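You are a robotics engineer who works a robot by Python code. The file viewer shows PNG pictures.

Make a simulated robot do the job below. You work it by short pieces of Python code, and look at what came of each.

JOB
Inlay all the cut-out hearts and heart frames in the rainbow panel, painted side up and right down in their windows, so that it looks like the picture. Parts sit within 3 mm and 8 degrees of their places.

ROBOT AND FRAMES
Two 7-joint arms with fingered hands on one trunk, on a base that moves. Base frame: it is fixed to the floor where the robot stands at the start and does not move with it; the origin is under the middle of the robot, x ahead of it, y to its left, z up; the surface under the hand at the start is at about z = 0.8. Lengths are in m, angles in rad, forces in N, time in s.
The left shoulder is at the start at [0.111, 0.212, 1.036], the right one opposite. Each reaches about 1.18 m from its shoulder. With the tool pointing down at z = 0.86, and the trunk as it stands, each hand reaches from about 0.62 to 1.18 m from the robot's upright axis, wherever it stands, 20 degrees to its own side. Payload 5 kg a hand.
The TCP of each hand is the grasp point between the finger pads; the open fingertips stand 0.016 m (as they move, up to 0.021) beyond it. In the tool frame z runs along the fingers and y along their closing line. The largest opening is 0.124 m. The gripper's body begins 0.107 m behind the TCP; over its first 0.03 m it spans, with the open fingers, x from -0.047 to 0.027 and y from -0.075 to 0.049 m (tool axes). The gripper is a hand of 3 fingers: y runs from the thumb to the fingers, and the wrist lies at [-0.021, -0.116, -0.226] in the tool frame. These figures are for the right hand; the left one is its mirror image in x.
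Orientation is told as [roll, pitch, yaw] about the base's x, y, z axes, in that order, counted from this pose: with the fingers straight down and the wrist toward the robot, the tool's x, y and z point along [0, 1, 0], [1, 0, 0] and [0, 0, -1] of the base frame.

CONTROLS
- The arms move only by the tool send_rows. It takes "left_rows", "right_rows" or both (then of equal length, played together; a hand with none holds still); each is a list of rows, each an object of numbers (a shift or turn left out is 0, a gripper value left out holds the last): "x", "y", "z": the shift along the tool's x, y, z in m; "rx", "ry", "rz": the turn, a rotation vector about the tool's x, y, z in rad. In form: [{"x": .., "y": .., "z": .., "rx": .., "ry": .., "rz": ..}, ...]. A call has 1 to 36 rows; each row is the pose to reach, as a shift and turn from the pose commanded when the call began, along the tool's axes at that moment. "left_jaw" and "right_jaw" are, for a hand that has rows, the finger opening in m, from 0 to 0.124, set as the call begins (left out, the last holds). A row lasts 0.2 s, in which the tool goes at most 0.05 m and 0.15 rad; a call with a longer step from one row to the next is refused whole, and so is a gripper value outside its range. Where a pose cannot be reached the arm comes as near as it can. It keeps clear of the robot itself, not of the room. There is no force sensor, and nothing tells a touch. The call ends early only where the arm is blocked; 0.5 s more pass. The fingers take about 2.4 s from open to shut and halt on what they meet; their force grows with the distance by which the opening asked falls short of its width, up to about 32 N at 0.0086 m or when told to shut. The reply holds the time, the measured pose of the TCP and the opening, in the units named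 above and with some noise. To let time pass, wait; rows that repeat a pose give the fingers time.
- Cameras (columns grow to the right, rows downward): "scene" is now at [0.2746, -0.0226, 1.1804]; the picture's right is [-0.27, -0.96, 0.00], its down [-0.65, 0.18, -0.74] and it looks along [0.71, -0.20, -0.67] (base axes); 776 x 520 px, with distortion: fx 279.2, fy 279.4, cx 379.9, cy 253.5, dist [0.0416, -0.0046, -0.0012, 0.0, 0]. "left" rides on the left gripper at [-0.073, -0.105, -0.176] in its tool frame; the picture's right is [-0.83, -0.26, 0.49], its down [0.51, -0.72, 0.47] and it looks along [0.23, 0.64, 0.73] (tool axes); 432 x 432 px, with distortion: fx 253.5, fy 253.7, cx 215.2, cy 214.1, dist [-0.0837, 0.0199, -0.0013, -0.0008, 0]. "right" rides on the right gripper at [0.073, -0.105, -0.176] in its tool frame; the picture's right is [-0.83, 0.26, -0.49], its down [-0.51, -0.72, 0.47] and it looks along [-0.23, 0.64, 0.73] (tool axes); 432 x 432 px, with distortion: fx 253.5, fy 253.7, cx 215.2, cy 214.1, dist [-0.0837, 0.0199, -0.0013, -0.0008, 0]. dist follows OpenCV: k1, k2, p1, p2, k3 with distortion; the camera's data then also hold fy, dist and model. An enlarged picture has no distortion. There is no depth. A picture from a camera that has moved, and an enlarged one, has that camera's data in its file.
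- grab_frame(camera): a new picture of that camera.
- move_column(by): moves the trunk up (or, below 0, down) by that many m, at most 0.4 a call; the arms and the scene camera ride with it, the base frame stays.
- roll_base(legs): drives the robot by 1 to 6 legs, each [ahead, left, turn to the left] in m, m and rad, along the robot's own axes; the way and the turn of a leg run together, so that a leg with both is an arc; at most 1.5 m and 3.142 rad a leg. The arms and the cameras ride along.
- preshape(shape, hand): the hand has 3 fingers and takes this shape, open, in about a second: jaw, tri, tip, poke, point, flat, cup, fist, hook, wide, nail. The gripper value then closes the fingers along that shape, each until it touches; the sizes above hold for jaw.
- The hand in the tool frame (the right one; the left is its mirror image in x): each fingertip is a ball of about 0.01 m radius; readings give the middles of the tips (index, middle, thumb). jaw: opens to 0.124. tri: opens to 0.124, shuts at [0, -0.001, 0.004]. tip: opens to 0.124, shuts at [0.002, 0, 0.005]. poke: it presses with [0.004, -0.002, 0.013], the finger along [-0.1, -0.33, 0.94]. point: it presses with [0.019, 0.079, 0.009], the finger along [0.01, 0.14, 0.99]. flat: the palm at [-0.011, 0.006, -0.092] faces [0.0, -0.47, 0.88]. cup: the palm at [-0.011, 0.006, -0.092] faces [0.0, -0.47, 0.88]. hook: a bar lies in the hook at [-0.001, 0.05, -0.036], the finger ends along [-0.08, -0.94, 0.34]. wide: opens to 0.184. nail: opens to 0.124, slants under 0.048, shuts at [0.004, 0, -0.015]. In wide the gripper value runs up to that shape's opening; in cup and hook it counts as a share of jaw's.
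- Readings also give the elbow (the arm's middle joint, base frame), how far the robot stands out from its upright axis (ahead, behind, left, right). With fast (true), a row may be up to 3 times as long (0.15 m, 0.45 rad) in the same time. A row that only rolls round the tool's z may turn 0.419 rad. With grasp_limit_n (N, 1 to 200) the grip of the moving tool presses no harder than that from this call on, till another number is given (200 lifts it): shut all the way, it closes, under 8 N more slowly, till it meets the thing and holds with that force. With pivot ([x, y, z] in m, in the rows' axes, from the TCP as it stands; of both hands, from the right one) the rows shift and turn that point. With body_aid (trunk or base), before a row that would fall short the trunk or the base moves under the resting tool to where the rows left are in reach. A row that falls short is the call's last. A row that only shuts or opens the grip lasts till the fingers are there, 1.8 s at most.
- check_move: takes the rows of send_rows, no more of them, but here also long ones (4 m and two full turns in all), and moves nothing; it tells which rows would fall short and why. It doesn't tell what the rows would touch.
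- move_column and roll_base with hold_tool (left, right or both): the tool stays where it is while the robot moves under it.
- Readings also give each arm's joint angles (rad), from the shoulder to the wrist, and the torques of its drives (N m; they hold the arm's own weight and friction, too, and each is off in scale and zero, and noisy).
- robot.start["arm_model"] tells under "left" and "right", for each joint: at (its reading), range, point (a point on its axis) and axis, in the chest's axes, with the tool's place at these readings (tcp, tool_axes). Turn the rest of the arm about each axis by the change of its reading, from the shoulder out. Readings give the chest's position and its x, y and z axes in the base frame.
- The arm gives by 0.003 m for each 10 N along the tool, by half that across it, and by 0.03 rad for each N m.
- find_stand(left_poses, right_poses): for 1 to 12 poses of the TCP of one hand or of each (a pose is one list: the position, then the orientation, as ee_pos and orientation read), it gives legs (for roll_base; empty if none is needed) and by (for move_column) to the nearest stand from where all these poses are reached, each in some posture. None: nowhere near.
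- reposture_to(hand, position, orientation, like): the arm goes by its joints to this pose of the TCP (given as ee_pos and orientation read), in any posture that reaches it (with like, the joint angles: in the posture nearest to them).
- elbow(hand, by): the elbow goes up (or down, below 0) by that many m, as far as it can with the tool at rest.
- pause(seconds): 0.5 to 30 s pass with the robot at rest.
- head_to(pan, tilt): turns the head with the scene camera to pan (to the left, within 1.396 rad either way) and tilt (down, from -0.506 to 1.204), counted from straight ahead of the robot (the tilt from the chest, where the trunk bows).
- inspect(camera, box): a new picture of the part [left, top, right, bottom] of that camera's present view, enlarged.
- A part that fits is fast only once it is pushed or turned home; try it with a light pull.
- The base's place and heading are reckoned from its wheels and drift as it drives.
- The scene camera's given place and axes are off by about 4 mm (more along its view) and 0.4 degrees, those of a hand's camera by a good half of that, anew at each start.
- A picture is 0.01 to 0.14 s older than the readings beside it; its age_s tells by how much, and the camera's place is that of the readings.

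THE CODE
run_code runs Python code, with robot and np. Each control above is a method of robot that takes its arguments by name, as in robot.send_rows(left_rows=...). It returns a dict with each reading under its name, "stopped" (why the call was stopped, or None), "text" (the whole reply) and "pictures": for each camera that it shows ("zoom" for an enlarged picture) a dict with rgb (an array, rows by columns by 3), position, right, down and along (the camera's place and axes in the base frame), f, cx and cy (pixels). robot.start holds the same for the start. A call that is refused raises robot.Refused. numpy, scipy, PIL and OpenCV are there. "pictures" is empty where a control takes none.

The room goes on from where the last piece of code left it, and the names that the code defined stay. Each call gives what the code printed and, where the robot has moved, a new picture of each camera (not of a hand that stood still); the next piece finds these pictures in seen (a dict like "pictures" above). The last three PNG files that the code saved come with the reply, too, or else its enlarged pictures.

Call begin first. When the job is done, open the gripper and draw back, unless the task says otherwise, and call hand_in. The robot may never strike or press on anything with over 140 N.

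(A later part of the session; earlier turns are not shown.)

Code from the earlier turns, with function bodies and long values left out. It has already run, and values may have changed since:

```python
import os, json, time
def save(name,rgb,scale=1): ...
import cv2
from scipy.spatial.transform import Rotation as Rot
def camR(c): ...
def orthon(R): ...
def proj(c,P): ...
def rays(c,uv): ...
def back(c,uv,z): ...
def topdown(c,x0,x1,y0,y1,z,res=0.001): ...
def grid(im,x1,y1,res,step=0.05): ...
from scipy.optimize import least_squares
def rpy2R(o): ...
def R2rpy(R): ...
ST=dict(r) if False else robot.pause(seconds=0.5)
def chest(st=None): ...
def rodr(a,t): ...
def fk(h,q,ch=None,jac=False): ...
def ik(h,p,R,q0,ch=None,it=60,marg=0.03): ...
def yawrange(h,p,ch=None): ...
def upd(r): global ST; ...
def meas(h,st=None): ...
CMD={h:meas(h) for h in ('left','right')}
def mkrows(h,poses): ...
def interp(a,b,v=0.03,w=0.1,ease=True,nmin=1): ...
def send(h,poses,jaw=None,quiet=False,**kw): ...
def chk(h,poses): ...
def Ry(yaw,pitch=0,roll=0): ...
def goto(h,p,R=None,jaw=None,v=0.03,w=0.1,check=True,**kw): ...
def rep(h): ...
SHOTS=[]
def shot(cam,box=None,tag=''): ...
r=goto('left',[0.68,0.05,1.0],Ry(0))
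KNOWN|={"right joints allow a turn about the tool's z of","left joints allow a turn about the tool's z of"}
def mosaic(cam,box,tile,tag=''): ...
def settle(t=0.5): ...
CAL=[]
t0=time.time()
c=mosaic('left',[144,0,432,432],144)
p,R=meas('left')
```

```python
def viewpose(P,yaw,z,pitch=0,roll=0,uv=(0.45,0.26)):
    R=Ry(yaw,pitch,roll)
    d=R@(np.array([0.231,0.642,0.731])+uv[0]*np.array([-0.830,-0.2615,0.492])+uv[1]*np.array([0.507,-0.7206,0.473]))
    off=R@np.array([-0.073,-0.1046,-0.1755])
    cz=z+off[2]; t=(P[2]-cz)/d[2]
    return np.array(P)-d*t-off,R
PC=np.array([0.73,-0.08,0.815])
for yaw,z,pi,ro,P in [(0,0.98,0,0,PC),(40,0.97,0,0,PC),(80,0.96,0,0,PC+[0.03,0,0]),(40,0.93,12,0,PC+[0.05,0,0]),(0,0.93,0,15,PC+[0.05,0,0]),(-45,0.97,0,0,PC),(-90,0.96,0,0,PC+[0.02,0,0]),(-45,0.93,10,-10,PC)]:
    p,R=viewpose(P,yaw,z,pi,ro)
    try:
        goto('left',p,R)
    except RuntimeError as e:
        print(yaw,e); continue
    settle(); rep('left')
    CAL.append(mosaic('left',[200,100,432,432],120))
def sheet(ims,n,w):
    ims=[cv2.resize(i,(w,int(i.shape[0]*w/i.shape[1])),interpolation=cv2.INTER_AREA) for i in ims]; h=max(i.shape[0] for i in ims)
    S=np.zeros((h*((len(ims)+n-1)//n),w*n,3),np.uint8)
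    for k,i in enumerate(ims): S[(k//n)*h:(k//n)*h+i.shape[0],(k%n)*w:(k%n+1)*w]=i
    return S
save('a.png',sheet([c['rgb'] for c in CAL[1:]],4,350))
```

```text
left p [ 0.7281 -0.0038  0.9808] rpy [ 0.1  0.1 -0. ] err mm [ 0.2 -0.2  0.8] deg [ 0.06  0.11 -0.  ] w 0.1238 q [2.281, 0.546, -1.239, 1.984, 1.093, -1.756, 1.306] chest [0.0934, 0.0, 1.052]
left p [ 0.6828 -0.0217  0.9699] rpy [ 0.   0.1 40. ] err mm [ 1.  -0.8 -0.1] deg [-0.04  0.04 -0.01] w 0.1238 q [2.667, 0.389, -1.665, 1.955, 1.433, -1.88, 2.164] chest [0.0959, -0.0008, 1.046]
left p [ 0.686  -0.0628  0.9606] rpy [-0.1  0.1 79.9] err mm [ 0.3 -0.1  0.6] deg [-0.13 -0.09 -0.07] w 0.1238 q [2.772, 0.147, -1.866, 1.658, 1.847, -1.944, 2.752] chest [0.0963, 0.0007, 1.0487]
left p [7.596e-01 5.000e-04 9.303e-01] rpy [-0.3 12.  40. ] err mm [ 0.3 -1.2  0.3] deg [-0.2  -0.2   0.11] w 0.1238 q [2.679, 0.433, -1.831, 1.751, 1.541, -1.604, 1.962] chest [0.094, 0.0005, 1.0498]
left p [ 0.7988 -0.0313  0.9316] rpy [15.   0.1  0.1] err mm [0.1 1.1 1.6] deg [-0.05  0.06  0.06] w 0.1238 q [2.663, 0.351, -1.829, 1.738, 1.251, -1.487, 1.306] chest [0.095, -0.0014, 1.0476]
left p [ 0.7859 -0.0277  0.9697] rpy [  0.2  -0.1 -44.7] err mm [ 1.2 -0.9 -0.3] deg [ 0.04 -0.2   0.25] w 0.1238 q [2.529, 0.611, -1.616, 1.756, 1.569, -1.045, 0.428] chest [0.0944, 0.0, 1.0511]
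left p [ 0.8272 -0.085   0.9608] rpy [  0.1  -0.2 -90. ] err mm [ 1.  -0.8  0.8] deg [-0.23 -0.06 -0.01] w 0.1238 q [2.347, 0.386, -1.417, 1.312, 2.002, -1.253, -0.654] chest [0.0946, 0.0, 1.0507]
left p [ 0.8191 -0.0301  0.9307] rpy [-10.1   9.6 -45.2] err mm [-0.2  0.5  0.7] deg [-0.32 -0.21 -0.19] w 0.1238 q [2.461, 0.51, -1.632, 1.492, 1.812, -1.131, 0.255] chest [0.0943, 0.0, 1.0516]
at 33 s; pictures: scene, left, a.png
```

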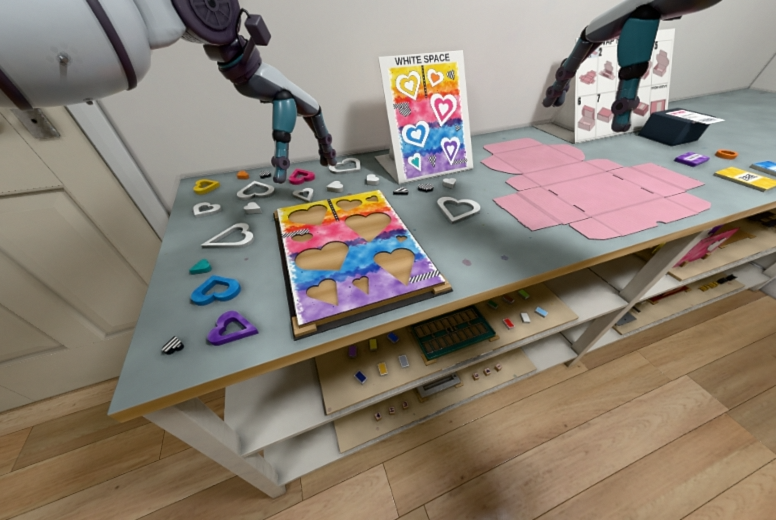

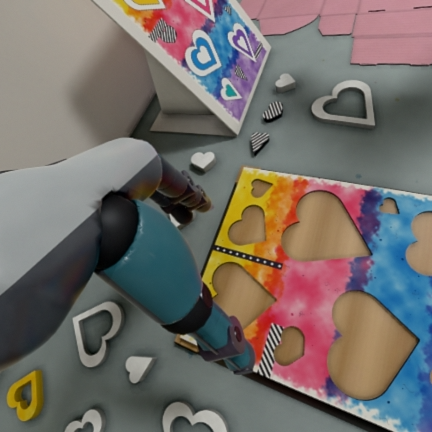

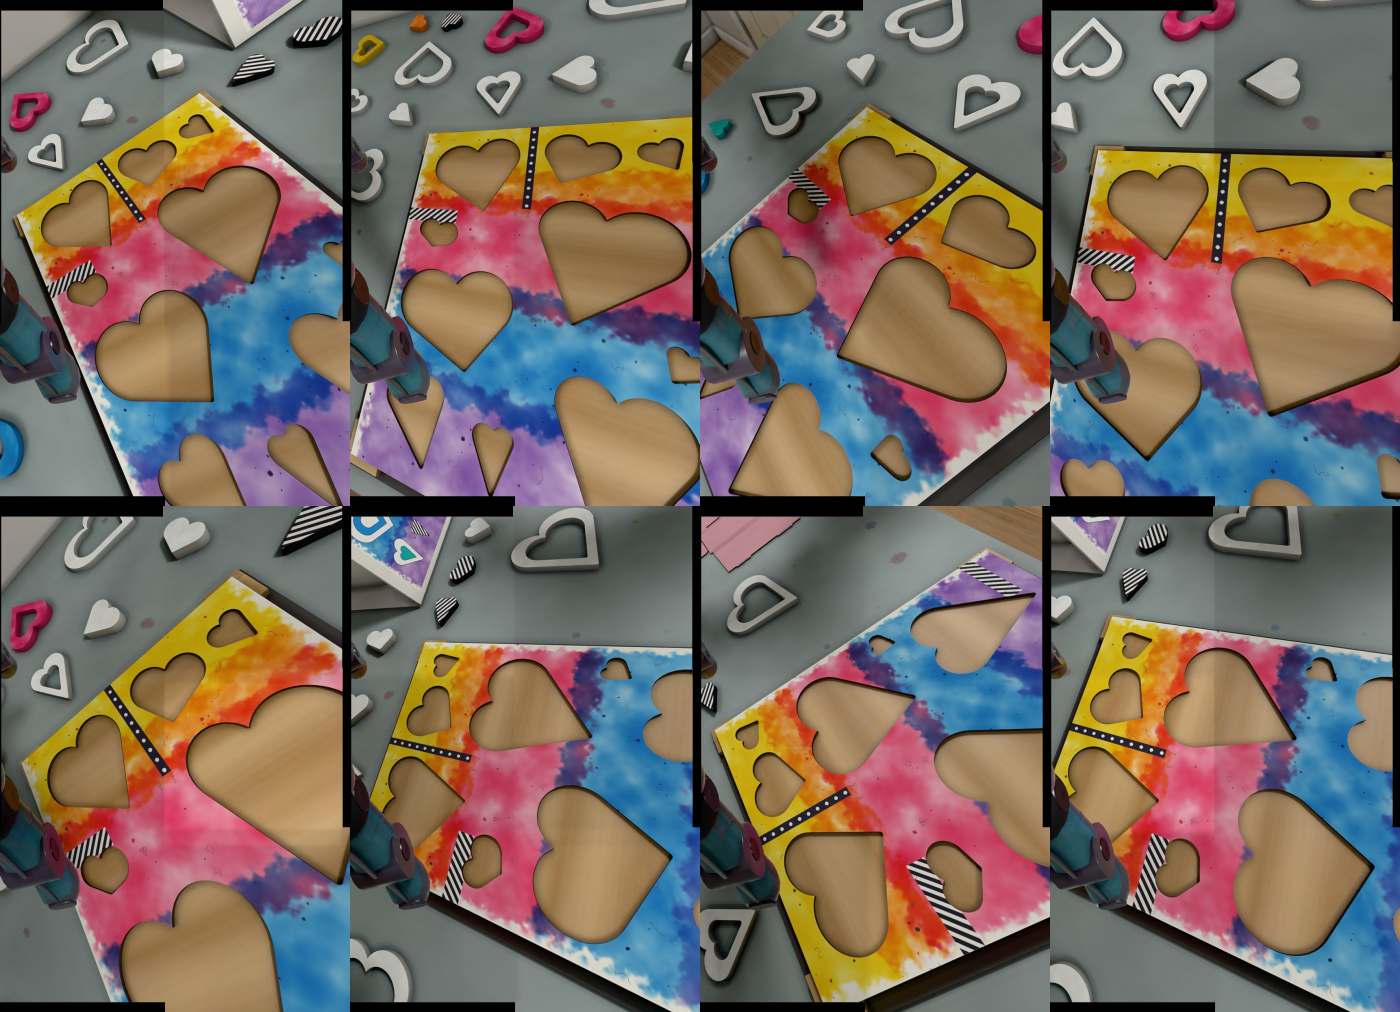

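```python
res=0.0004; X1,Y1=0.95,0.10
def rect(c,z=0.815): return topdown(c,0.52,X1,-0.26,Y1,z,res)
sift=cv2.SIFT_create(contrastThreshold=0.01)
FE=[]
for c in CAL:
    im=rect(c); g=cv2.cvtColor(im,cv2.COLOR_RGB2GRAY)
    m=cv2.erode((g>8).astype(np.uint8),np.ones((15,15)))
    k,d=sift.detectAndCompute(g,m)
    pt=np.array([a.pt for a in k])-0.25; W=np.c_[X1-pt[:,1]*res,Y1-pt[:,0]*res,np.full(len(pt),0.815)]
    FE.append((W,d,np.array([a.size for a in k])))
bf=cv2.BFMatcher(); MT=[]
for i in range(len(CAL)):
    for j in range(i):
        ms=[a for a,b in bf.knnMatch(FE[i][1],FE[j][1],k=2) if a.distance<0.7*b.distance and FE[i][2][a.queryIdx]<12]
        A=FE[i][0][[a.queryIdx for a in ms]];B=FE[j][0][[a.trainIdx for a in ms]]
        ok=np.linalg.norm(A-B,axis=1)<0.02; A=A[ok];B=B[ok]
        if len(A)<10: continue
        Hh,inl=cv2.findHomography(A[:,:2]*1000,B[:,:2]*1000,cv2.RANSAC,0.35); inl=inl.ravel()>0
        MT.append((i,j,proj(CAL[i],A[inl]),proj(CAL[j],B[inl])))
        if j==0: print(i,j,inl.sum(),((A-B)[inl].mean(0)*1000).round(2))
def corr(c,he):
    d=dict(c); R=orthon(camR(c))
    d['position']=c['position']+R@he[:3]; R2=R@Rot.from_rotvec(he[3:6]).as_matrix()
    d['right'],d['down'],d['along']=R2.T; 
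    if len(he)>6: 
        d['f']=c['f']*(1+he[6]); 
        if 'fy' in c: d['fy']=c['fy']*(1+he[6])
    if len(he)>7:
        k=c['f']/691.6*0+1
        d['cx']=c['cx']+he[7]; d['cy']=c['cy']+he[7]
    return d
def backpl(c,uv,pl):
    d=rays(c,uv); n=np.array([-pl[1],-pl[2],1]); p0=np.array([0.73,-0.08,pl[0]])
    t=((p0-c['position'])@n)/(d@n); return c['position']+d*t[:,None]
def resid(x,split=False,nf=6):
    cs=[corr(c,x[3:]) for c in CAL]; out=[]
    for i,j,a,b in MT: out.append((backpl(cs[i],a,x[:3])-backpl(cs[j],b,x[:3]))[:,:2]*1000)
    return out if split else np.concatenate(out).ravel()
for n in (6,7):
    s=least_squares(resid,np.r_[0.815,0,0,np.zeros(n)],loss='soft_l1',f_scale=0.3,x_scale=0.001)
    print(s.x.round(5),np.sqrt(np.mean(s.fun**2)))
    for (i,j,_,_),e in zip(MT,resid(s.x,True)):
        if j in(0,1): print(i,j,len(e),e.mean(0).round(2),e.std(0).round(2))
```

```text
1 0 451 [-0.11  0.83  0.  ]
2 0 293 [-2.73  3.89  0.  ]
3 0 233 [-4.88  4.6   0.  ]
4 0 251 [-4.24  3.06  0.  ]
5 0 220 [-2.26  2.07  0.  ]
6 0 352 [ 0.11 -1.76  0.  ]
7 0 290 [-3.1  -4.41  0.  ]
8 0 318 [-2.19 -0.71  0.  ]
[ 0.81939 -0.00321  0.00113  0.00088 -0.00132  0.0013  -0.00827  0.00613
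  0.00199] 0.6992647340099041
1 0 451 [ 0.01 -0.28] [0.08 0.14]
2 0 293 [-0.67  0.38] [0.3  0.34]
2 1 379 [-0.62  0.73] [0.32 0.29]
3 0 233 [0.74 0.59] [0.2  0.36]
3 1 300 [0.71 0.94] [0.18 0.35]
4 0 251 [-0.    0.71] [0.14 0.24]
4 1 291 [-0.01  1.01] [0.12 0.21]
5 0 220 [-0.3  -0.23] [0.32 0.09]
5 1 241 [-0.31  0.08] [0.33 0.14]
6 0 352 [0.46 0.36] [0.14 0.21]
6 1 412 [0.46 0.66] [0.15 0.28]
7 0 290 [ 0.23 -0.26] [0.14 0.22]
7 1 356 [0.27 0.14] [0.16 0.26]
8 0 318 [-0.47  1.03] [0.15 0.32]
8 1 397 [-0.44  1.37] [0.16 0.37]
[ 0.81943 -0.00416  0.00119  0.00129 -0.0014   0.00236 -0.00827  0.00457
  0.00231 -0.00528] 0.693330700561745
1 0 451 [-0.05 -0.23] [0.08 0.11]
2 0 293 [-0.7   0.42] [0.28 0.33]
2 1 379 [-0.6  0.7] [0.29 0.33]
3 0 233 [0.73 0.64] [0.2  0.39]
3 1 300 [0.75 0.92] [0.17 0.4 ]
4 0 251 [-0.05  0.75] [0.15 0.25]
4 1 291 [0.02 1.  ] [0.13 0.26]
5 0 220 [-0.28 -0.16] [0.32 0.13]
5 1 241 [-0.25  0.1 ] [0.31 0.19]
6 0 352 [0.46 0.4 ] [0.12 0.24]
6 1 412 [0.5  0.64] [0.1  0.31]
7 0 290 [ 0.23 -0.21] [0.13 0.24]
7 1 356 [0.29 0.13] [0.13 0.31]
8 0 318 [-0.45  1.04] [0.18 0.31]
8 1 397 [-0.39  1.33] [0.18 0.38]
at 33 s; pictures: none, as the robot has not moved
```

```python
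s=least_squares(resid,np.r_[0.815,0,0,np.zeros(6)],loss='soft_l1',f_scale=0.3,x_scale=0.001)
HE0=s.x[3:].copy()
N=len(CAL)
def resid2(x,split=False):
    zp=x[0]; he=x[1:8]; D=x[8:].reshape(N,6)
    cs=[corr(corr(c,he),D[i]) for i,c in enumerate(CAL)]; out=[]
    for i,j,a,b in MT: out.append((back(cs[i],a[::2],zp)-back(cs[j],b[::2],zp))[:,:2]*1000)
    if split: return out
    return np.r_[np.concatenate(out).ravel()/0.2,(D[:,:3]/0.001).ravel(),(D[:,3:]/0.003).ravel(),he[:3]/0.003,he[3:6]/0.006]
s2=least_squares(resid2,np.r_[0.8194,HE0,0,np.zeros(6*N)],x_scale=0.001,max_nfev=15)
print(s2.x[:8].round(5)); print((s2.x[8:].reshape(N,6)*1000).round(1))
e=np.concatenate(resid2(s2.x,True)); print(e.std(0))
```

```text
[ 8.2784e-01  5.8800e-03  2.4900e-03  1.3570e-02 -4.3000e-04  2.4200e-03
  4.1000e-04 -5.1000e-04]
[[ 2.2 -3.3  1.2  0.1 -0.4 -0.8]
 [ 0.2 -0.2  2.9 -0.9 -0.9 -0.6]
 [ 0.9 -1.3  1.5  1.1  0.2  0. ]
 [-0.4  0.3  1.2 -0.9 -0.2  0.9]
 [-0.7  2.5 -2.9  0.4  0.8  0.2]
 [-2.8  2.  -2.2  0.4 -0.3 -0.1]
 [-0.1  0.2  1.6 -0.6  1.1  0.7]
 [ 1.1  0.3 -0.6 -0.6  0.   0. ]
 [ 0.3 -0.3 -1.2  0.9  0.3 -0.2]]
[0.06830594 0.07147912]
at 33 s; pictures: none, as the robot has not moved
```

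```python
def resid2(x,split=False):
    zp=x[0]; he=np.r_[x[1:7],x[7]]; D=x[8:].reshape(N,6)
    cs=[corr(corr(c,he),D[i]) for i,c in enumerate(CAL)]; out=[]
    for i,j,a,b in MT:
        P=(back(cs[i],a[::2],zp)+back(cs[j],b[::2],zp))/2
        out.append(np.r_[proj(cs[i],P)-a[::2],proj(cs[j],P)-b[::2]])
    if split: return out
    return np.r_[np.concatenate(out).ravel()/0.6,(D[:,:3]/0.0007).ravel(),(D[:,3:]/0.002).ravel(),he[:3]/0.003,he[3:6]/0.006]
s2=least_squares(resid2,np.r_[0.8194,HE0,0,np.zeros(6*N)],x_scale=0.001,max_nfev=15)
print(s2.x[:8].round(5)); print((s2.x[8:].reshape(N,6)*1000).round(1))
e=np.concatenate(resid2(s2.x,True)); print(e.std(0))
```

```text
[ 8.1949e-01  1.7600e-03  1.2800e-03  2.0000e-04 -2.7000e-04  2.5300e-03
  5.3000e-04 -4.7000e-04]
[[ 0.1  0.5  0.6  0.3 -0.5 -0.9]
 [-0.   0.3  0.3 -1.  -0.9 -0.6]
 [ 0.2 -0.1 -0.3  1.   0.2  0. ]
 [-0.1  0.5  0.2 -0.9 -0.2  0.9]
 [ 0.  -0.2 -0.6  0.4  0.8  0.2]
 [-0.5 -0.2  0.6  0.6 -0.5 -0.1]
 [ 0.2 -0.1 -0.  -0.6  1.1  0.7]
 [ 0.3  0.  -0.5 -0.6  0.   0. ]
 [-0.3 -0.6 -0.1  0.8  0.3 -0.2]]
[0.1166042  0.10966981]
at 33 s; pictures: none, as the robot has not moved
```

```python
HE={'left':s2.x[1:7].copy()}; ZP=0.8195
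D=s2.x[8:].reshape(N,6)
PV=[corr(corr(c,HE['left']),D[i]) for i,c in enumerate(CAL)]
def feats(c,x0=0.52,x1=0.95,y0=-0.26,y1=0.10,res=0.0003):
    im=topdown(c,x0,x1,y0,y1,ZP,res); g=cv2.cvtColor(im,cv2.COLOR_RGB2GRAY)
    m=cv2.erode((g>8).astype(np.uint8),np.ones((15,15)))
    k,d=sift.detectAndCompute(g,m)
    if len(k)==0: return np.zeros((0,3)),np.zeros((0,128),np.float32)
    sz=np.array([a.size for a in k]); pt=np.array([a.pt for a in k])-0.25
    W=np.c_[x1-pt[:,1]*res,y1-pt[:,0]*res,np.full(len(pt),ZP)]
    return W[sz<16],d[sz<16]
RAW=[]
for yaw,z,P in [(20,0.95,[0.63,-0.03,ZP]),(20,0.95,[0.63,-0.16,ZP]),(-40,0.95,[0.63,-0.14,ZP]),(10,0.95,[0.82,-0.15,ZP])]:
    p,R=viewpose(np.array(P),yaw,z)
    try: goto('left',p,R)
    except RuntimeError as e:
        print(yaw,e); continue
    settle(); rep('left')
    RAW.append(mosaic('left',[200,100,432,432],120))
save('a.png',sheet([c['rgb'] for c in RAW],4,350))
```

```text
left p [0.6138 0.0443 0.9492] rpy [ 0.2 -0.1 20.1] err mm [ 1.6 -0.1 -0.8] deg [ 0.25 -0.03  0.05] w 0.1238 q [2.663, 0.634, -1.649, 2.279, 1.337, -1.737, 1.943] chest [0.0957, 0.0002, 1.0498]
left p [ 0.6128 -0.0865  0.9495] rpy [ 0.1 -0.1 20.1] err mm [ 0.6 -0.9 -0.5] deg [ 0.15 -0.07  0.05] w 0.1238 q [2.658, 0.33, -1.632, 2.107, 1.382, -1.766, 2.07] chest [0.0938, 0.0005, 1.0482]
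left p [ 0.6864 -0.0896  0.9491] rpy [  0.2  -0.1 -40.2] err mm [ 0.8 -2.2 -0.9] deg [ 0.09 -0.15 -0.16] w 0.1238 q [2.52, 0.56, -1.564, 1.997, 1.377, -1.15, 0.836] chest [0.0961, 0.0002, 1.0453]
left p [ 0.8173 -0.0738  0.9509] rpy [-0.   0.1 10.1] err mm [ 1.9 -0.2  0.9] deg [-0.02  0.11  0.14] w 0.1238 q [2.539, 0.354, -1.665, 1.679, 1.208, -1.506, 1.511] chest [0.0935, -0.001, 1.0535]
at 45 s; pictures: scene, left, a.png
```

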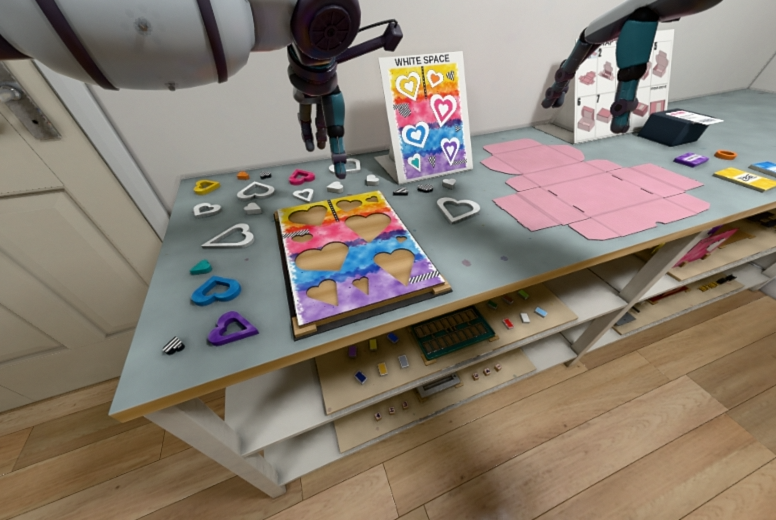

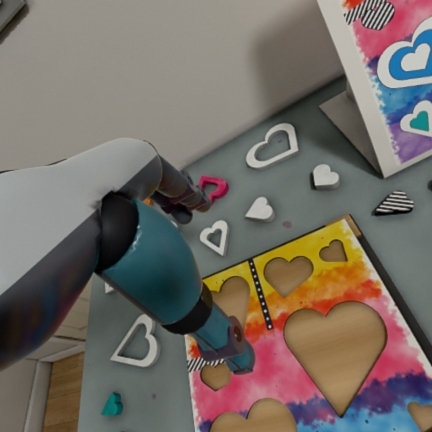

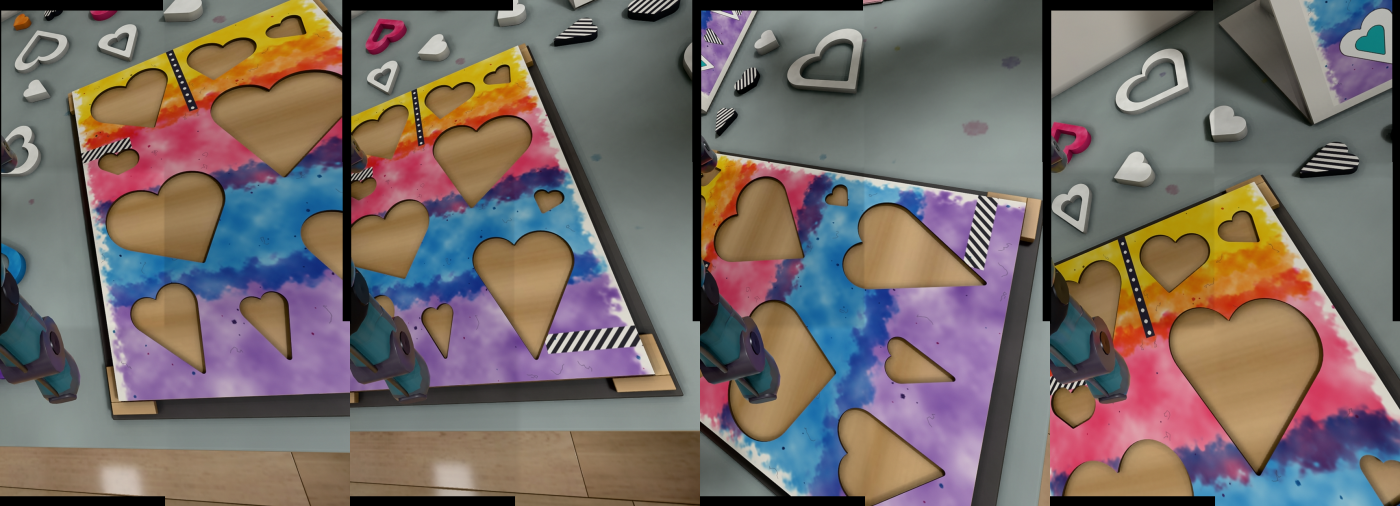

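```python
from scipy.spatial import cKDTree
MAPF=[feats(c) for c in PV]
def mapcat():
    global MW,MD,MTREE
    MW=np.concatenate([f[0] for f in MAPF]); MD=np.concatenate([f[1] for f in MAPF]); MTREE=cKDTree(MW[:,:2])
mapcat(); print(MW.shape)
def locate(c,rad=0.005,sp=0.001,sr=0.002,verbose=True,**kw):
    W,d=feats(c,**kw)
    A=[];B=[]
    for w,dd,idx in zip(W,d,MTREE.query_ball_point(W[:,:2],rad)):
        if not idx: continue
        ds=np.linalg.norm(MD[idx]-dd,axis=1); k=np.argmin(ds)
        if ds[k]<200: A.append(w);B.append(MW[idx[k]])
    A=np.array(A);B=np.array(B)
    if len(A)<12:
        print('locate: few',len(A)); return dict(c,located=False)
    Hh,inl=cv2.findHomography(A[:,:2]*1000,B[:,:2]*1000,cv2.RANSAC,0.35); inl=inl.ravel()>0
    uv=proj(c,A[inl]);B=B[inl]
    sc=c['f']*0.00015/0.28
    f=lambda x: np.r_[(proj(corr(c,x),B)-uv).ravel()/sc,x[:3]/sp,x[3:]/sr]
    s=least_squares(f,np.zeros(6),x_scale=0.001,loss='soft_l1')
    o=corr(c,s.x); o['located']=True; o['nin']=int(inl.sum())
    if verbose: print('locate n',inl.sum(),'/',len(A),'d',(s.x*1000).round(1),'rms',np.sqrt(np.mean(s.fun[:-6]**2)).round(2),'shift',((B-A[inl]).mean(0)*1000).round(2)[:2])
    return o
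for c in RAW:
    o=locate(corr(c,HE['left'])); PV.append(o); MAPF.append(feats(o)); mapcat()
mres=0.0003; MX1,MY1=0.92,0.08
def pmap(views,z=ZP,box=(0.53,MX1,-0.25,MY1),res=mres):
    st=[]
    for c in views:
        im=topdown(c,*box,z,res).astype(np.float32); m=cv2.erode((im.max(2)>5).astype(np.uint8),np.ones((7,7)))>0
        im[~m]=np.nan; st.append(im)
    return np.nan_to_num(np.nanmedian(np.array(st),axis=0)).astype(np.uint8)
import warnings; warnings.filterwarnings('ignore')
PM=pmap(PV); save('a.png',grid(PM,MX1,MY1,mres))
```

```text
(14491, 3)
locate n 918 / 1162 d [ 0.8 -0.3  0.9  0.9  1.6 -0.7] rms 0.47 shift [ 0.5  -1.13]
locate n 803 / 1021 d [ 0.5 -0.1  0.8  0.7  0.7  0.3] rms 0.44 shift [ 0.24 -0.61]
locate n 674 / 865 d [-1.1 -0.2 -0.6  0.5 -0.4 -0.5] rms 0.5 shift [1.1  0.23]
locate n 532 / 797 d [-0.4 -0.3 -0.4  0.9 -0.1 -1.8] rms 0.64 shift [ 0.61 -0.09]
at 45 s; pictures: a.png
```

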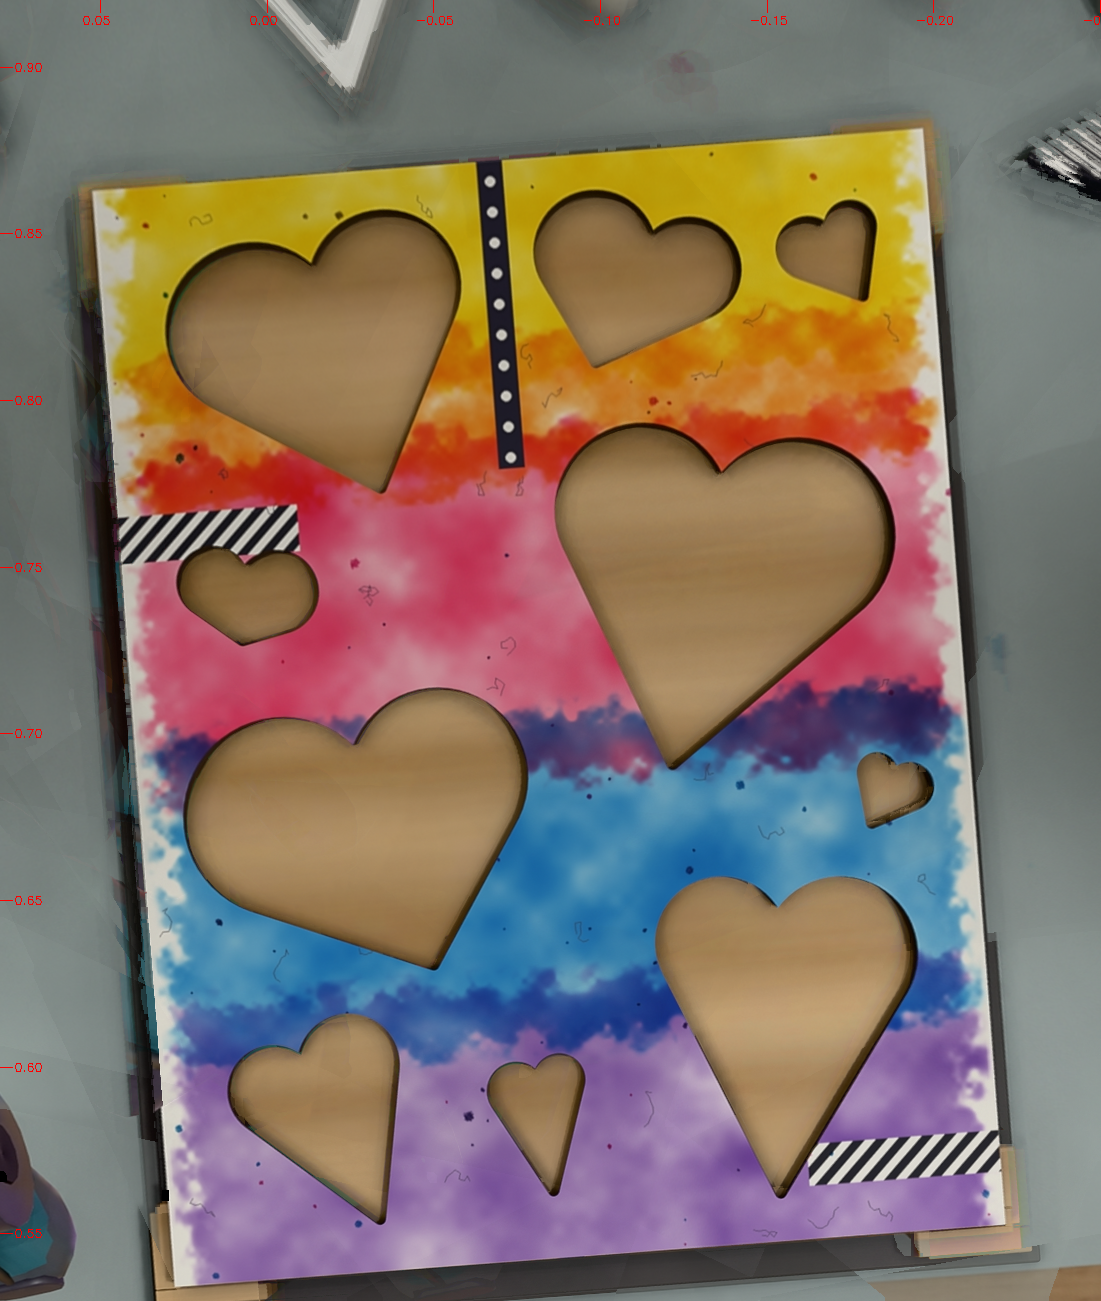

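```python
c0=robot.start['pictures']['scene']
print('table far-left',back(c0,[[180,177],[107,414],[380,151],[560,124]],0.8).round(3))
print('card foot',back(c0,[[398,183],[473,168],[375,154]],0.8).round(3))
SV=[]
for yaw,z,P in [(10,0.97,[0.97,-0.06,0.81]),(10,0.97,[0.97,0.10,0.81]),(10,0.97,[0.95,0.22,0.81]),(60,0.97,[0.97,0.15,0.81]),(10,0.97,[0.76,0.19,0.81]),(70,0.97,[0.74,0.19,0.81]),(10,0.95,[0.62,0.18,0.81]),(-50,0.95,[0.62,0.18,0.81]),(-50,0.97,[0.9,0.15,0.81])]:
    p,R=viewpose(np.array(P),yaw,z)
    try: goto('left',p,R)
    except RuntimeError as e:
        print(yaw,e); continue
    settle(); rep('left')
    SV.append(corr(mosaic('left',[200,100,432,432],120),HE['left']))
save('a.png',sheet([c['rgb'] for c in SV],5,300))
```

```text
table far-left [[ 1.133  0.319  0.8  ]
 [ 0.487  0.261  0.8  ]
 [ 1.168 -0.272  0.8  ]
 [ 1.212 -1.017  0.8  ]]
card foot [[ 0.944 -0.261  0.8  ]
 [ 0.969 -0.507  0.8  ]
 [ 1.149 -0.249  0.8  ]]
left p [0.9563 0.0146 0.9708] rpy [ 0.  -0.2 10.1] err mm [ 0.1 -0.5  0.8] deg [ 0.04 -0.23  0.08] w 0.1238 q [2.52, 0.372, -1.672, 1.325, 1.229, -1.356, 1.168] chest [0.0943, -0.0009, 1.0499]
left p [0.9571 0.1752 0.9694] rpy [ 0.  -0.2 10.1] err mm [ 0.9  0.1 -0.6] deg [ 0.04 -0.23  0.08] w 0.1238 q [2.512, 0.625, -1.658, 1.417, 1.232, -1.307, 1.014] chest [0.0943, -0.0009, 1.05]
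left p [0.9373 0.2947 0.9694] rpy [ 0.  -0.2 10.1] err mm [ 1.1 -0.4 -0.6] deg [ 0.04 -0.23  0.08] w 0.1238 q [2.517, 0.813, -1.676, 1.47, 1.262, -1.253, 0.883] chest [0.0923, 0.0006, 1.0567]
left p [0.9038 0.1874 0.97  ] rpy [-0.1  0.2 60. ] err mm [ 0.2 -0.3  0. ] deg [-0.26  0.02 -0.01] w 0.1238 q [2.539, 0.52, -1.716, 1.424, 1.211, -1.824, 1.843] chest [0.093, 0.0003, 1.0564]
left p [0.7468 0.2639 0.9693] rpy [-0.1 -0.2 10.1] err mm [ 0.6 -1.2 -0.7] deg [-0.02 -0.24  0.14] w 0.1238 q [2.559, 1.061, -1.625, 2.042, 1.218, -1.438, 1.169] chest [0.0914, -0.0005, 1.0577]
left p [0.668  0.2147 0.9693] rpy [-0.3  0.  70. ] err mm [-0.1 -0.9 -0.7] deg [-0.1  -0.27  0.02] w 0.1238 q [2.71, 0.778, -1.792, 2.073, 1.492, -2.009, 2.386] chest [0.0912, -0.0005, 1.058]
left p [0.6141 0.2549 0.9494] rpy [-0.2 -0.1 10.1] err mm [ 1.7 -1.1 -0.6] deg [-0.22 -0.1   0.14] w 0.1238 q [2.623, 1.215, -1.63, 2.377, 1.253, -1.527, 1.333] chest [0.0936, -0.0005, 1.0535]
left p [0.6817 0.2245 0.9508] rpy [ -0.2  -0.2 -50. ] err mm [-0.3 -0.   0.8] deg [-0.24  0.02 -0.02] w 0.1238 q [2.466, 1.175, -1.548, 2.037, 1.756, -1.091, 0.007] chest [0.094, -0.0016, 1.0561]
left p [0.9586 0.1982 0.9699] rpy [ -0.2  -0.2 -50. ] err mm [ 0.5 -1.3 -0.1] deg [-0.24  0.02 -0.02] w 0.1238 q [2.438, 0.661, -1.574, 1.15, 1.915, -1.14, -0.41] chest [0.0942, -0.0002, 1.052]
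at 73 s; pictures: scene, left, a.png
```

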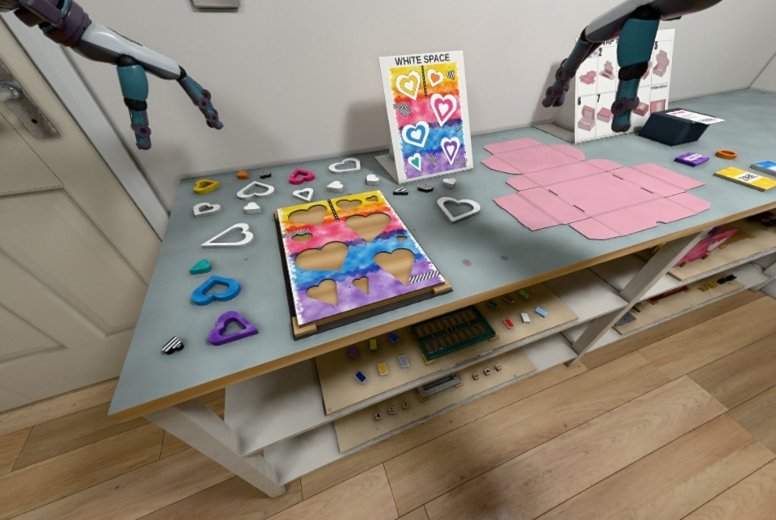

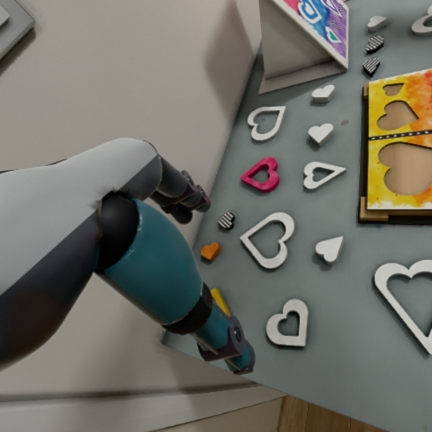

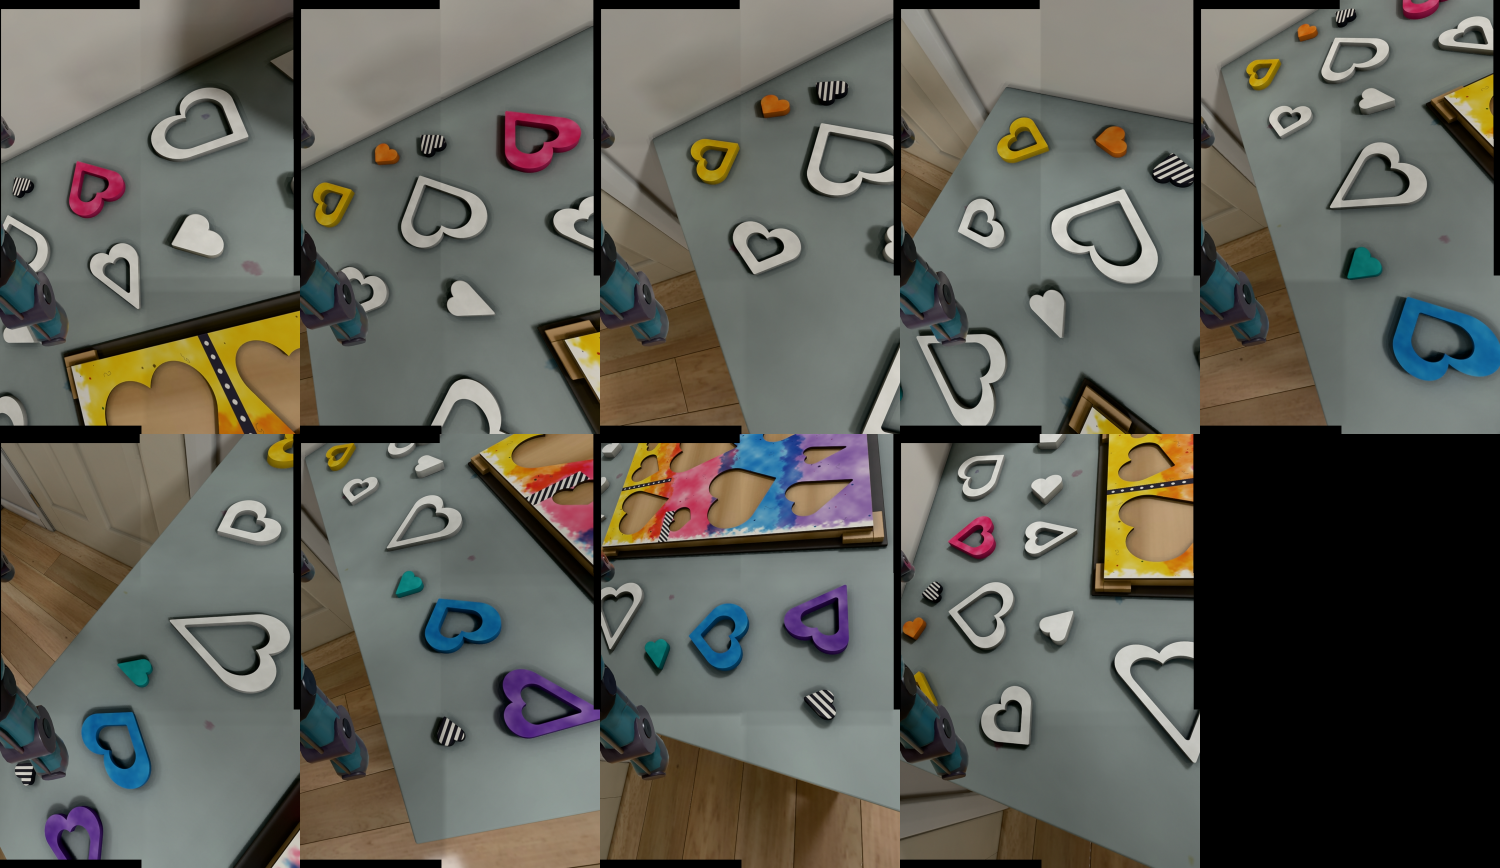

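```python
from scipy.ndimage import gaussian_filter1d, map_coordinates
def perp(v): return np.array([-v[1],v[0]])
def hgeom(p):
    c1,r1,c2,r2,t,rt=p[0:2],p[2],p[3:5],p[5],p[6:8],p[8]   # 1: left lobe, 2: right lobe (tip down, from above)
    def tang(c,r,side):
        d=c-t; L=np.linalg.norm(d); u=d/L; s=(rt-r)/L
        return s*u+side*np.sqrt(max(1-s*s,1e-9))*perp(u)
    n1=tang(c1,r1,1); n2=tang(c2,r2,-1)
    d=c2-c1; L=np.linalg.norm(d); u=d/L; a=(r1*r1-r2*r2+L*L)/(2*L); hh=np.sqrt(max(r1*r1-a*a,1e-12))
    return c1,r1,c2,r2,t,rt,n1,n2,c1+a*u+hh*perp(u)
def outline(p,n=(14,22)):
    c1,r1,c2,r2,t,rt,n1,n2,cl=hgeom(np.asarray(p,float)); ang=lambda v: np.arctan2(v[1],v[0])
    s=(np.arange(n[0])+0.5)/n[0]; sa=(np.arange(n[1])+0.5)/n[1]
    P=[];Nn=[]
    a,b=t+rt*n2,c2+r2*n2; P.append(a+s[:,None]*(b-a)); Nn.append(np.tile(n2,(n[0],1)))
    a0=ang(n2); a1=a0+(ang(cl-c2)-a0)%(2*np.pi); A=a0+sa*(a1-a0); u=np.c_[np.cos(A),np.sin(A)]; P.append(c2+r2*u); Nn.append(u)
    a0=ang(cl-c1); a1=a0+(ang(n1)-a0)%(2*np.pi); A=a0+sa*(a1-a0); u=np.c_[np.cos(A),np.sin(A)]; P.append(c1+r1*u); Nn.append(u)
    a,b=c1+r1*n1,t+rt*n1; P.append(a+s[:,None]*(b-a)); Nn.append(np.tile(n1,(n[0],1)))
    return np.concatenate(P),np.concatenate(Nn)
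def poly(p,n=(30,50)):
    c1,r1,c2,r2,t,rt,n1,n2,cl=hgeom(np.asarray(p,float)); P,_=outline(p,n); k=n[0]+n[1]
    nb=(n1+n2)/np.linalg.norm(n1+n2)
    return np.r_[[t+rt*nb,t+rt*n2],P[:k],[cl],P[k:],[t+rt*n1]]
def centroid(p):
    Q=poly(p); x,y=Q.T; cr=x*np.roll(y,-1)-np.roll(x,-1)*y; A=cr.sum()/2
    return np.array([((x+np.roll(x,-1))*cr).sum(),((y+np.roll(y,-1))*cr).sum()])/(6*A)
def R2(a): return np.array([[np.cos(a),-np.sin(a)],[np.sin(a),np.cos(a)]])
def xf(p,pose):
    q=np.array(p,float); R=R2(pose[2])
    for i in (0,3,6): q[i:i+2]=R@q[i:i+2]+pose[:2]
    return q
def hangle(p):
    d=p[0:2]-p[3:5]; return np.arctan2(d[1],d[0])-np.pi/2   # 0: lobes toward +x, left lobe on +y
def tolocal(p,pose): 
    q=np.array(p,float); R=R2(-pose[2])
    for i in (0,3,6): q[i:i+2]=R@(q[i:i+2]-pose[:2])
    return q
def fimg(c):
    if 'F' not in c:
        c['F']=cv2.GaussianBlur(c['rgb'],(0,0),0.7)
    return c['F']
def sample(c,P3):
    uv=proj(c,P3).astype(np.float32); sh=uv.shape[:-1]; uv=uv.reshape(sh[0],-1,2)
    v=cv2.remap(fimg(c),uv[...,0],uv[...,1],cv2.INTER_LINEAR,borderValue=(0,0,0)).astype(np.float32)
    H,W=c['rgb'].shape[:2]; ok=(uv[...,0]>2)&(uv[...,0]<W-3)&(uv[...,1]>2)&(uv[...,1]<H-3)&(v.max(-1)>0)
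    return v,ok
def edges(c,P3,N3,rng,thr=12,first=0,step=0.00008):
    s=np.arange(-rng-0.0004,rng+0.0004,step)
    v,ok=sample(c,P3[:,None,:]+s[None,:,None]*N3[:,None,:])
    g=np.linalg.norm(gaussian_filter1d(v,2,axis=1,order=1),axis=2)*(0.0005/step)
    pk=np.zeros_like(g,bool); pk[:,1:-1]=(g[:,1:-1]>=g[:,2:])&(g[:,1:-1]>g[:,:-2]); pk&=(np.abs(s)<=rng)[None]&(g>thr)
    gm=(g*pk).max(1,keepdims=True)
    if first: 
        pk&=g>0.4*gm; sc=np.where(pk,-first*s[None]+1,-9)
    else: sc=np.where(pk,g*np.exp(-0.5*(s/rng*1.2)**2),-9)
    k=sc.argmax(1).clip(1,len(s)-2); i=np.arange(len(k)); good=pk[i,k]&ok.all(1)
    a,b,d=g[i,k-1],g[i,k],g[i,k+1]; off=s[k]+step*np.clip(0.5*(a-d)/(a-2*b+d-1e-9),-1,1)
    return off,good,b
def z3(P,z): return np.c_[P,np.full(len(P),z)]
def m2w(u,v): return np.array([MX1-v*mres,MY1-u*mres])
W0={'Y':[(252,328,86),(384,286,76),(383,489)],'O':[(596,253,63),(690,269,52),(596,365)],'S1':[(806,246,30),(848,228,28),(864,297)],
 'P':[(643,511,88),(795,538,100),(672,765)],'S2':[(215,583,38),(278,591,40),(243,643)],'B':[(283,815,99),(438,777,89),(433,966)],
 'S3':[(877,772,20),(909,786,24),(870,825)],'V':[(720,941,64),(843,951,74),(781,1194)],'T':[(274,1091,46),(350,1063,50),(380,1221)],'S4':[(514,1088,26),(560,1079,25),(554,1192)]}
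WIN={}
for k,(a,b,t) in W0.items():
    p=np.r_[m2w(*a[:2]),a[2]*mres,m2w(*b[:2]),b[2]*mres,m2w(*t),0.0012]
    for rng in (0.0012,0.0007,0.0005):
        P,Nn=outline(p); obs=[]
        for c in PV:
            off,good,g=edges(c,z3(P,ZP),z3(Nn,0),rng,first=-1)
            obs.append(np.where(good,off,np.nan))
        off=np.nanmedian(obs,axis=0); ok=~np.isnan(off); E=P+Nn*np.nan_to_num(off)[:,None]
        def f(x):
            Q,M=outline(np.r_[x,0.0012]); return (((E-Q)*M).sum(1))[ok]*1000
        s=least_squares(f,p[:8],x_scale=0.001,loss='soft_l1',f_scale=0.1); p=np.r_[s.x,0.0012]
    WIN[k]=p; l=tolocal(p,np.r_[centroid(p),hangle(p)])
    print(k,centroid(p).round(4),np.degrees(hangle(p)).round(1),(l*1000).round(1),'rms',s.fun.std().round(3))
def drawtd(im,p,x1,y1,res,col=(0,255,0)):
    Q=poly(p); uv=np.c_[(y1-Q[:,1])/res,(x1-Q[:,0])/res]
    cv2.polylines(im,[(uv*16).round().astype(np.int32)],True,col,1,cv2.LINE_AA,4)
im=PM.copy()
for p in WIN.values(): drawtd(im,p,MX1,MY1,mres)
save('a.png',im)
```

```text
Y [ 0.8186 -0.0164] 18.6 [  8.7  18.5  26.5   8.7 -22.8  23.1 -49.1  -2.6   1.2] rms 0.029
O [ 0.8382 -0.1092] -10.9 [  4.2  11.8  18.6   4.2 -16.7  15.9 -29.2   5.4   1.2] rms 0.017
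S1 [ 0.8453 -0.1694] 27.2 [  3.6   6.3   9.7   3.6  -8.    8.  -17.6  -1.9   1.2] rms 0.024
P [ 0.7504 -0.1354] -9.4 [ 12.6  25.1  26.4  12.6 -21.7  29.7 -61.9   3.9   1.2] rms 0.016
S2 [0.7424 0.0056] -9.0 [  1.4  11.1  10.9   1.4  -8.2  12.8 -15.1  -0.4   1.2] rms 0.053
B [ 0.674  -0.0285] 14.1 [  6.8  22.7  30.    6.8 -25.1  27.2 -47.9 -10.3   1.2] rms 0.018
S3 [ 0.6836 -0.1874] -23.6 [  2.7   5.9   6.1   2.7  -4.6   7.3 -12.8   1.4   1.2] rms 0.02
V [ 0.6204 -0.1558] -5.4 [ 15.   21.   19.9  15.  -14.8  23.3 -59.2  -3.9   1.2] rms 0.032
T [ 0.5882 -0.0182] 19.2 [  9.7  13.9  13.8   9.7 -10.   15.4 -38.3  -3.8   1.2] rms 0.018
S4 [ 0.5867 -0.0819] 15.1 [  7.7   5.4   8.9   7.7  -7.9   7.9 -25.3   2.4   1.2] rms 0.018
at 73 s; pictures: a.png
```

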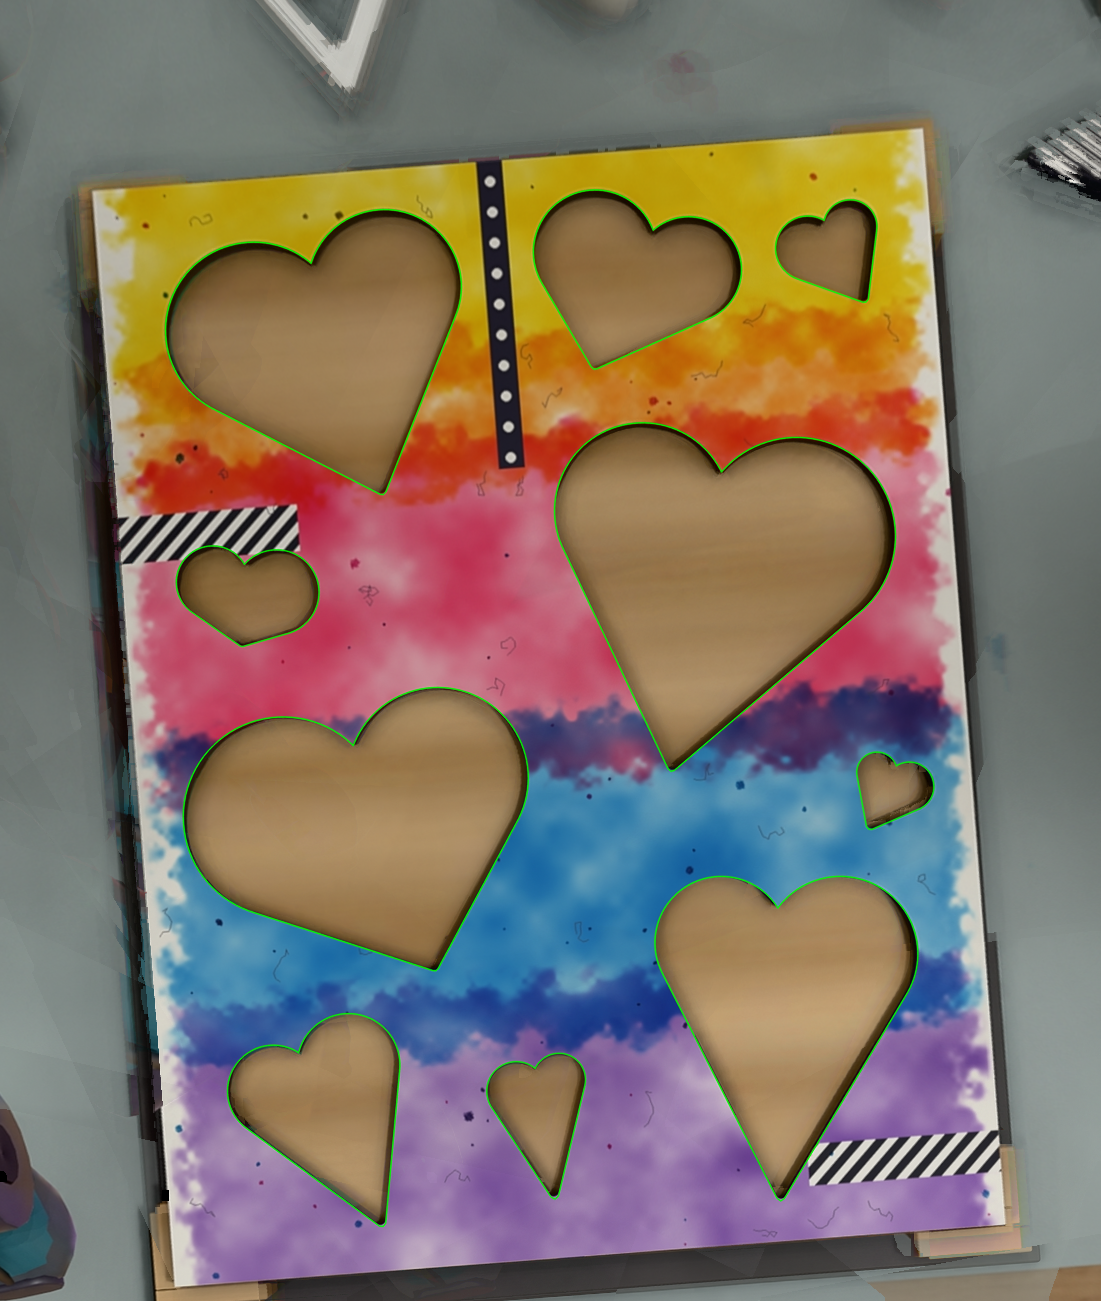

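```python
for i in (0,1,3,4,5,6,7,8):
    try: locate(SV[i])
    except Exception as e: print(e)
im=pmap(SV[:4]+SV[8:],z=0.812,box=(0.86,1.14,-0.24,0.32),res=0.0004); save('a.png',grid(im,1.14,0.32,0.0004))
im=pmap(SV[4:8],z=0.812,box=(0.5,0.9,0.05,0.3),res=0.0004); save('b.png',grid(im,0.9,0.3,0.0004))
im=pmap([PV[6],PV[7],PV[8],PV[11],PV[12]],z=0.812,box=(0.7,1.0,-0.48,-0.15),res=0.0004); save('c.png',grid(im,1.0,-0.15,0.0004))
```

```text
locate n 56 / 130 d [ 0.8 -1.2 -0.2  0.6 -0.   1.5] rms 3.66 shift [ 0.71 -0.82]
locate: few 10
locate: few 7
locate n 32 / 43 d [-0.2 -0.3  0.8  0.9 -0.   0.3] rms 0.6 shift [0.68 0.31]
locate: few 1
locate n 182 / 215 d [ 0.9 -1.5 -0.2 -0.8  0.6 -0.1] rms 0.49 shift [ 0.95 -1.59]
locate n 657 / 774 d [-0.6  0.7  0.6 -0.6 -0.9  0.3] rms 0.33 shift [0.87 1.47]
locate n 185 / 287 d [-0.9 -0.3  0.8 -0.1 -0.5 -0.4] rms 0.54 shift [ 1.44 -0.36]
at 73 s; pictures: a.png, b.png, c.png
```

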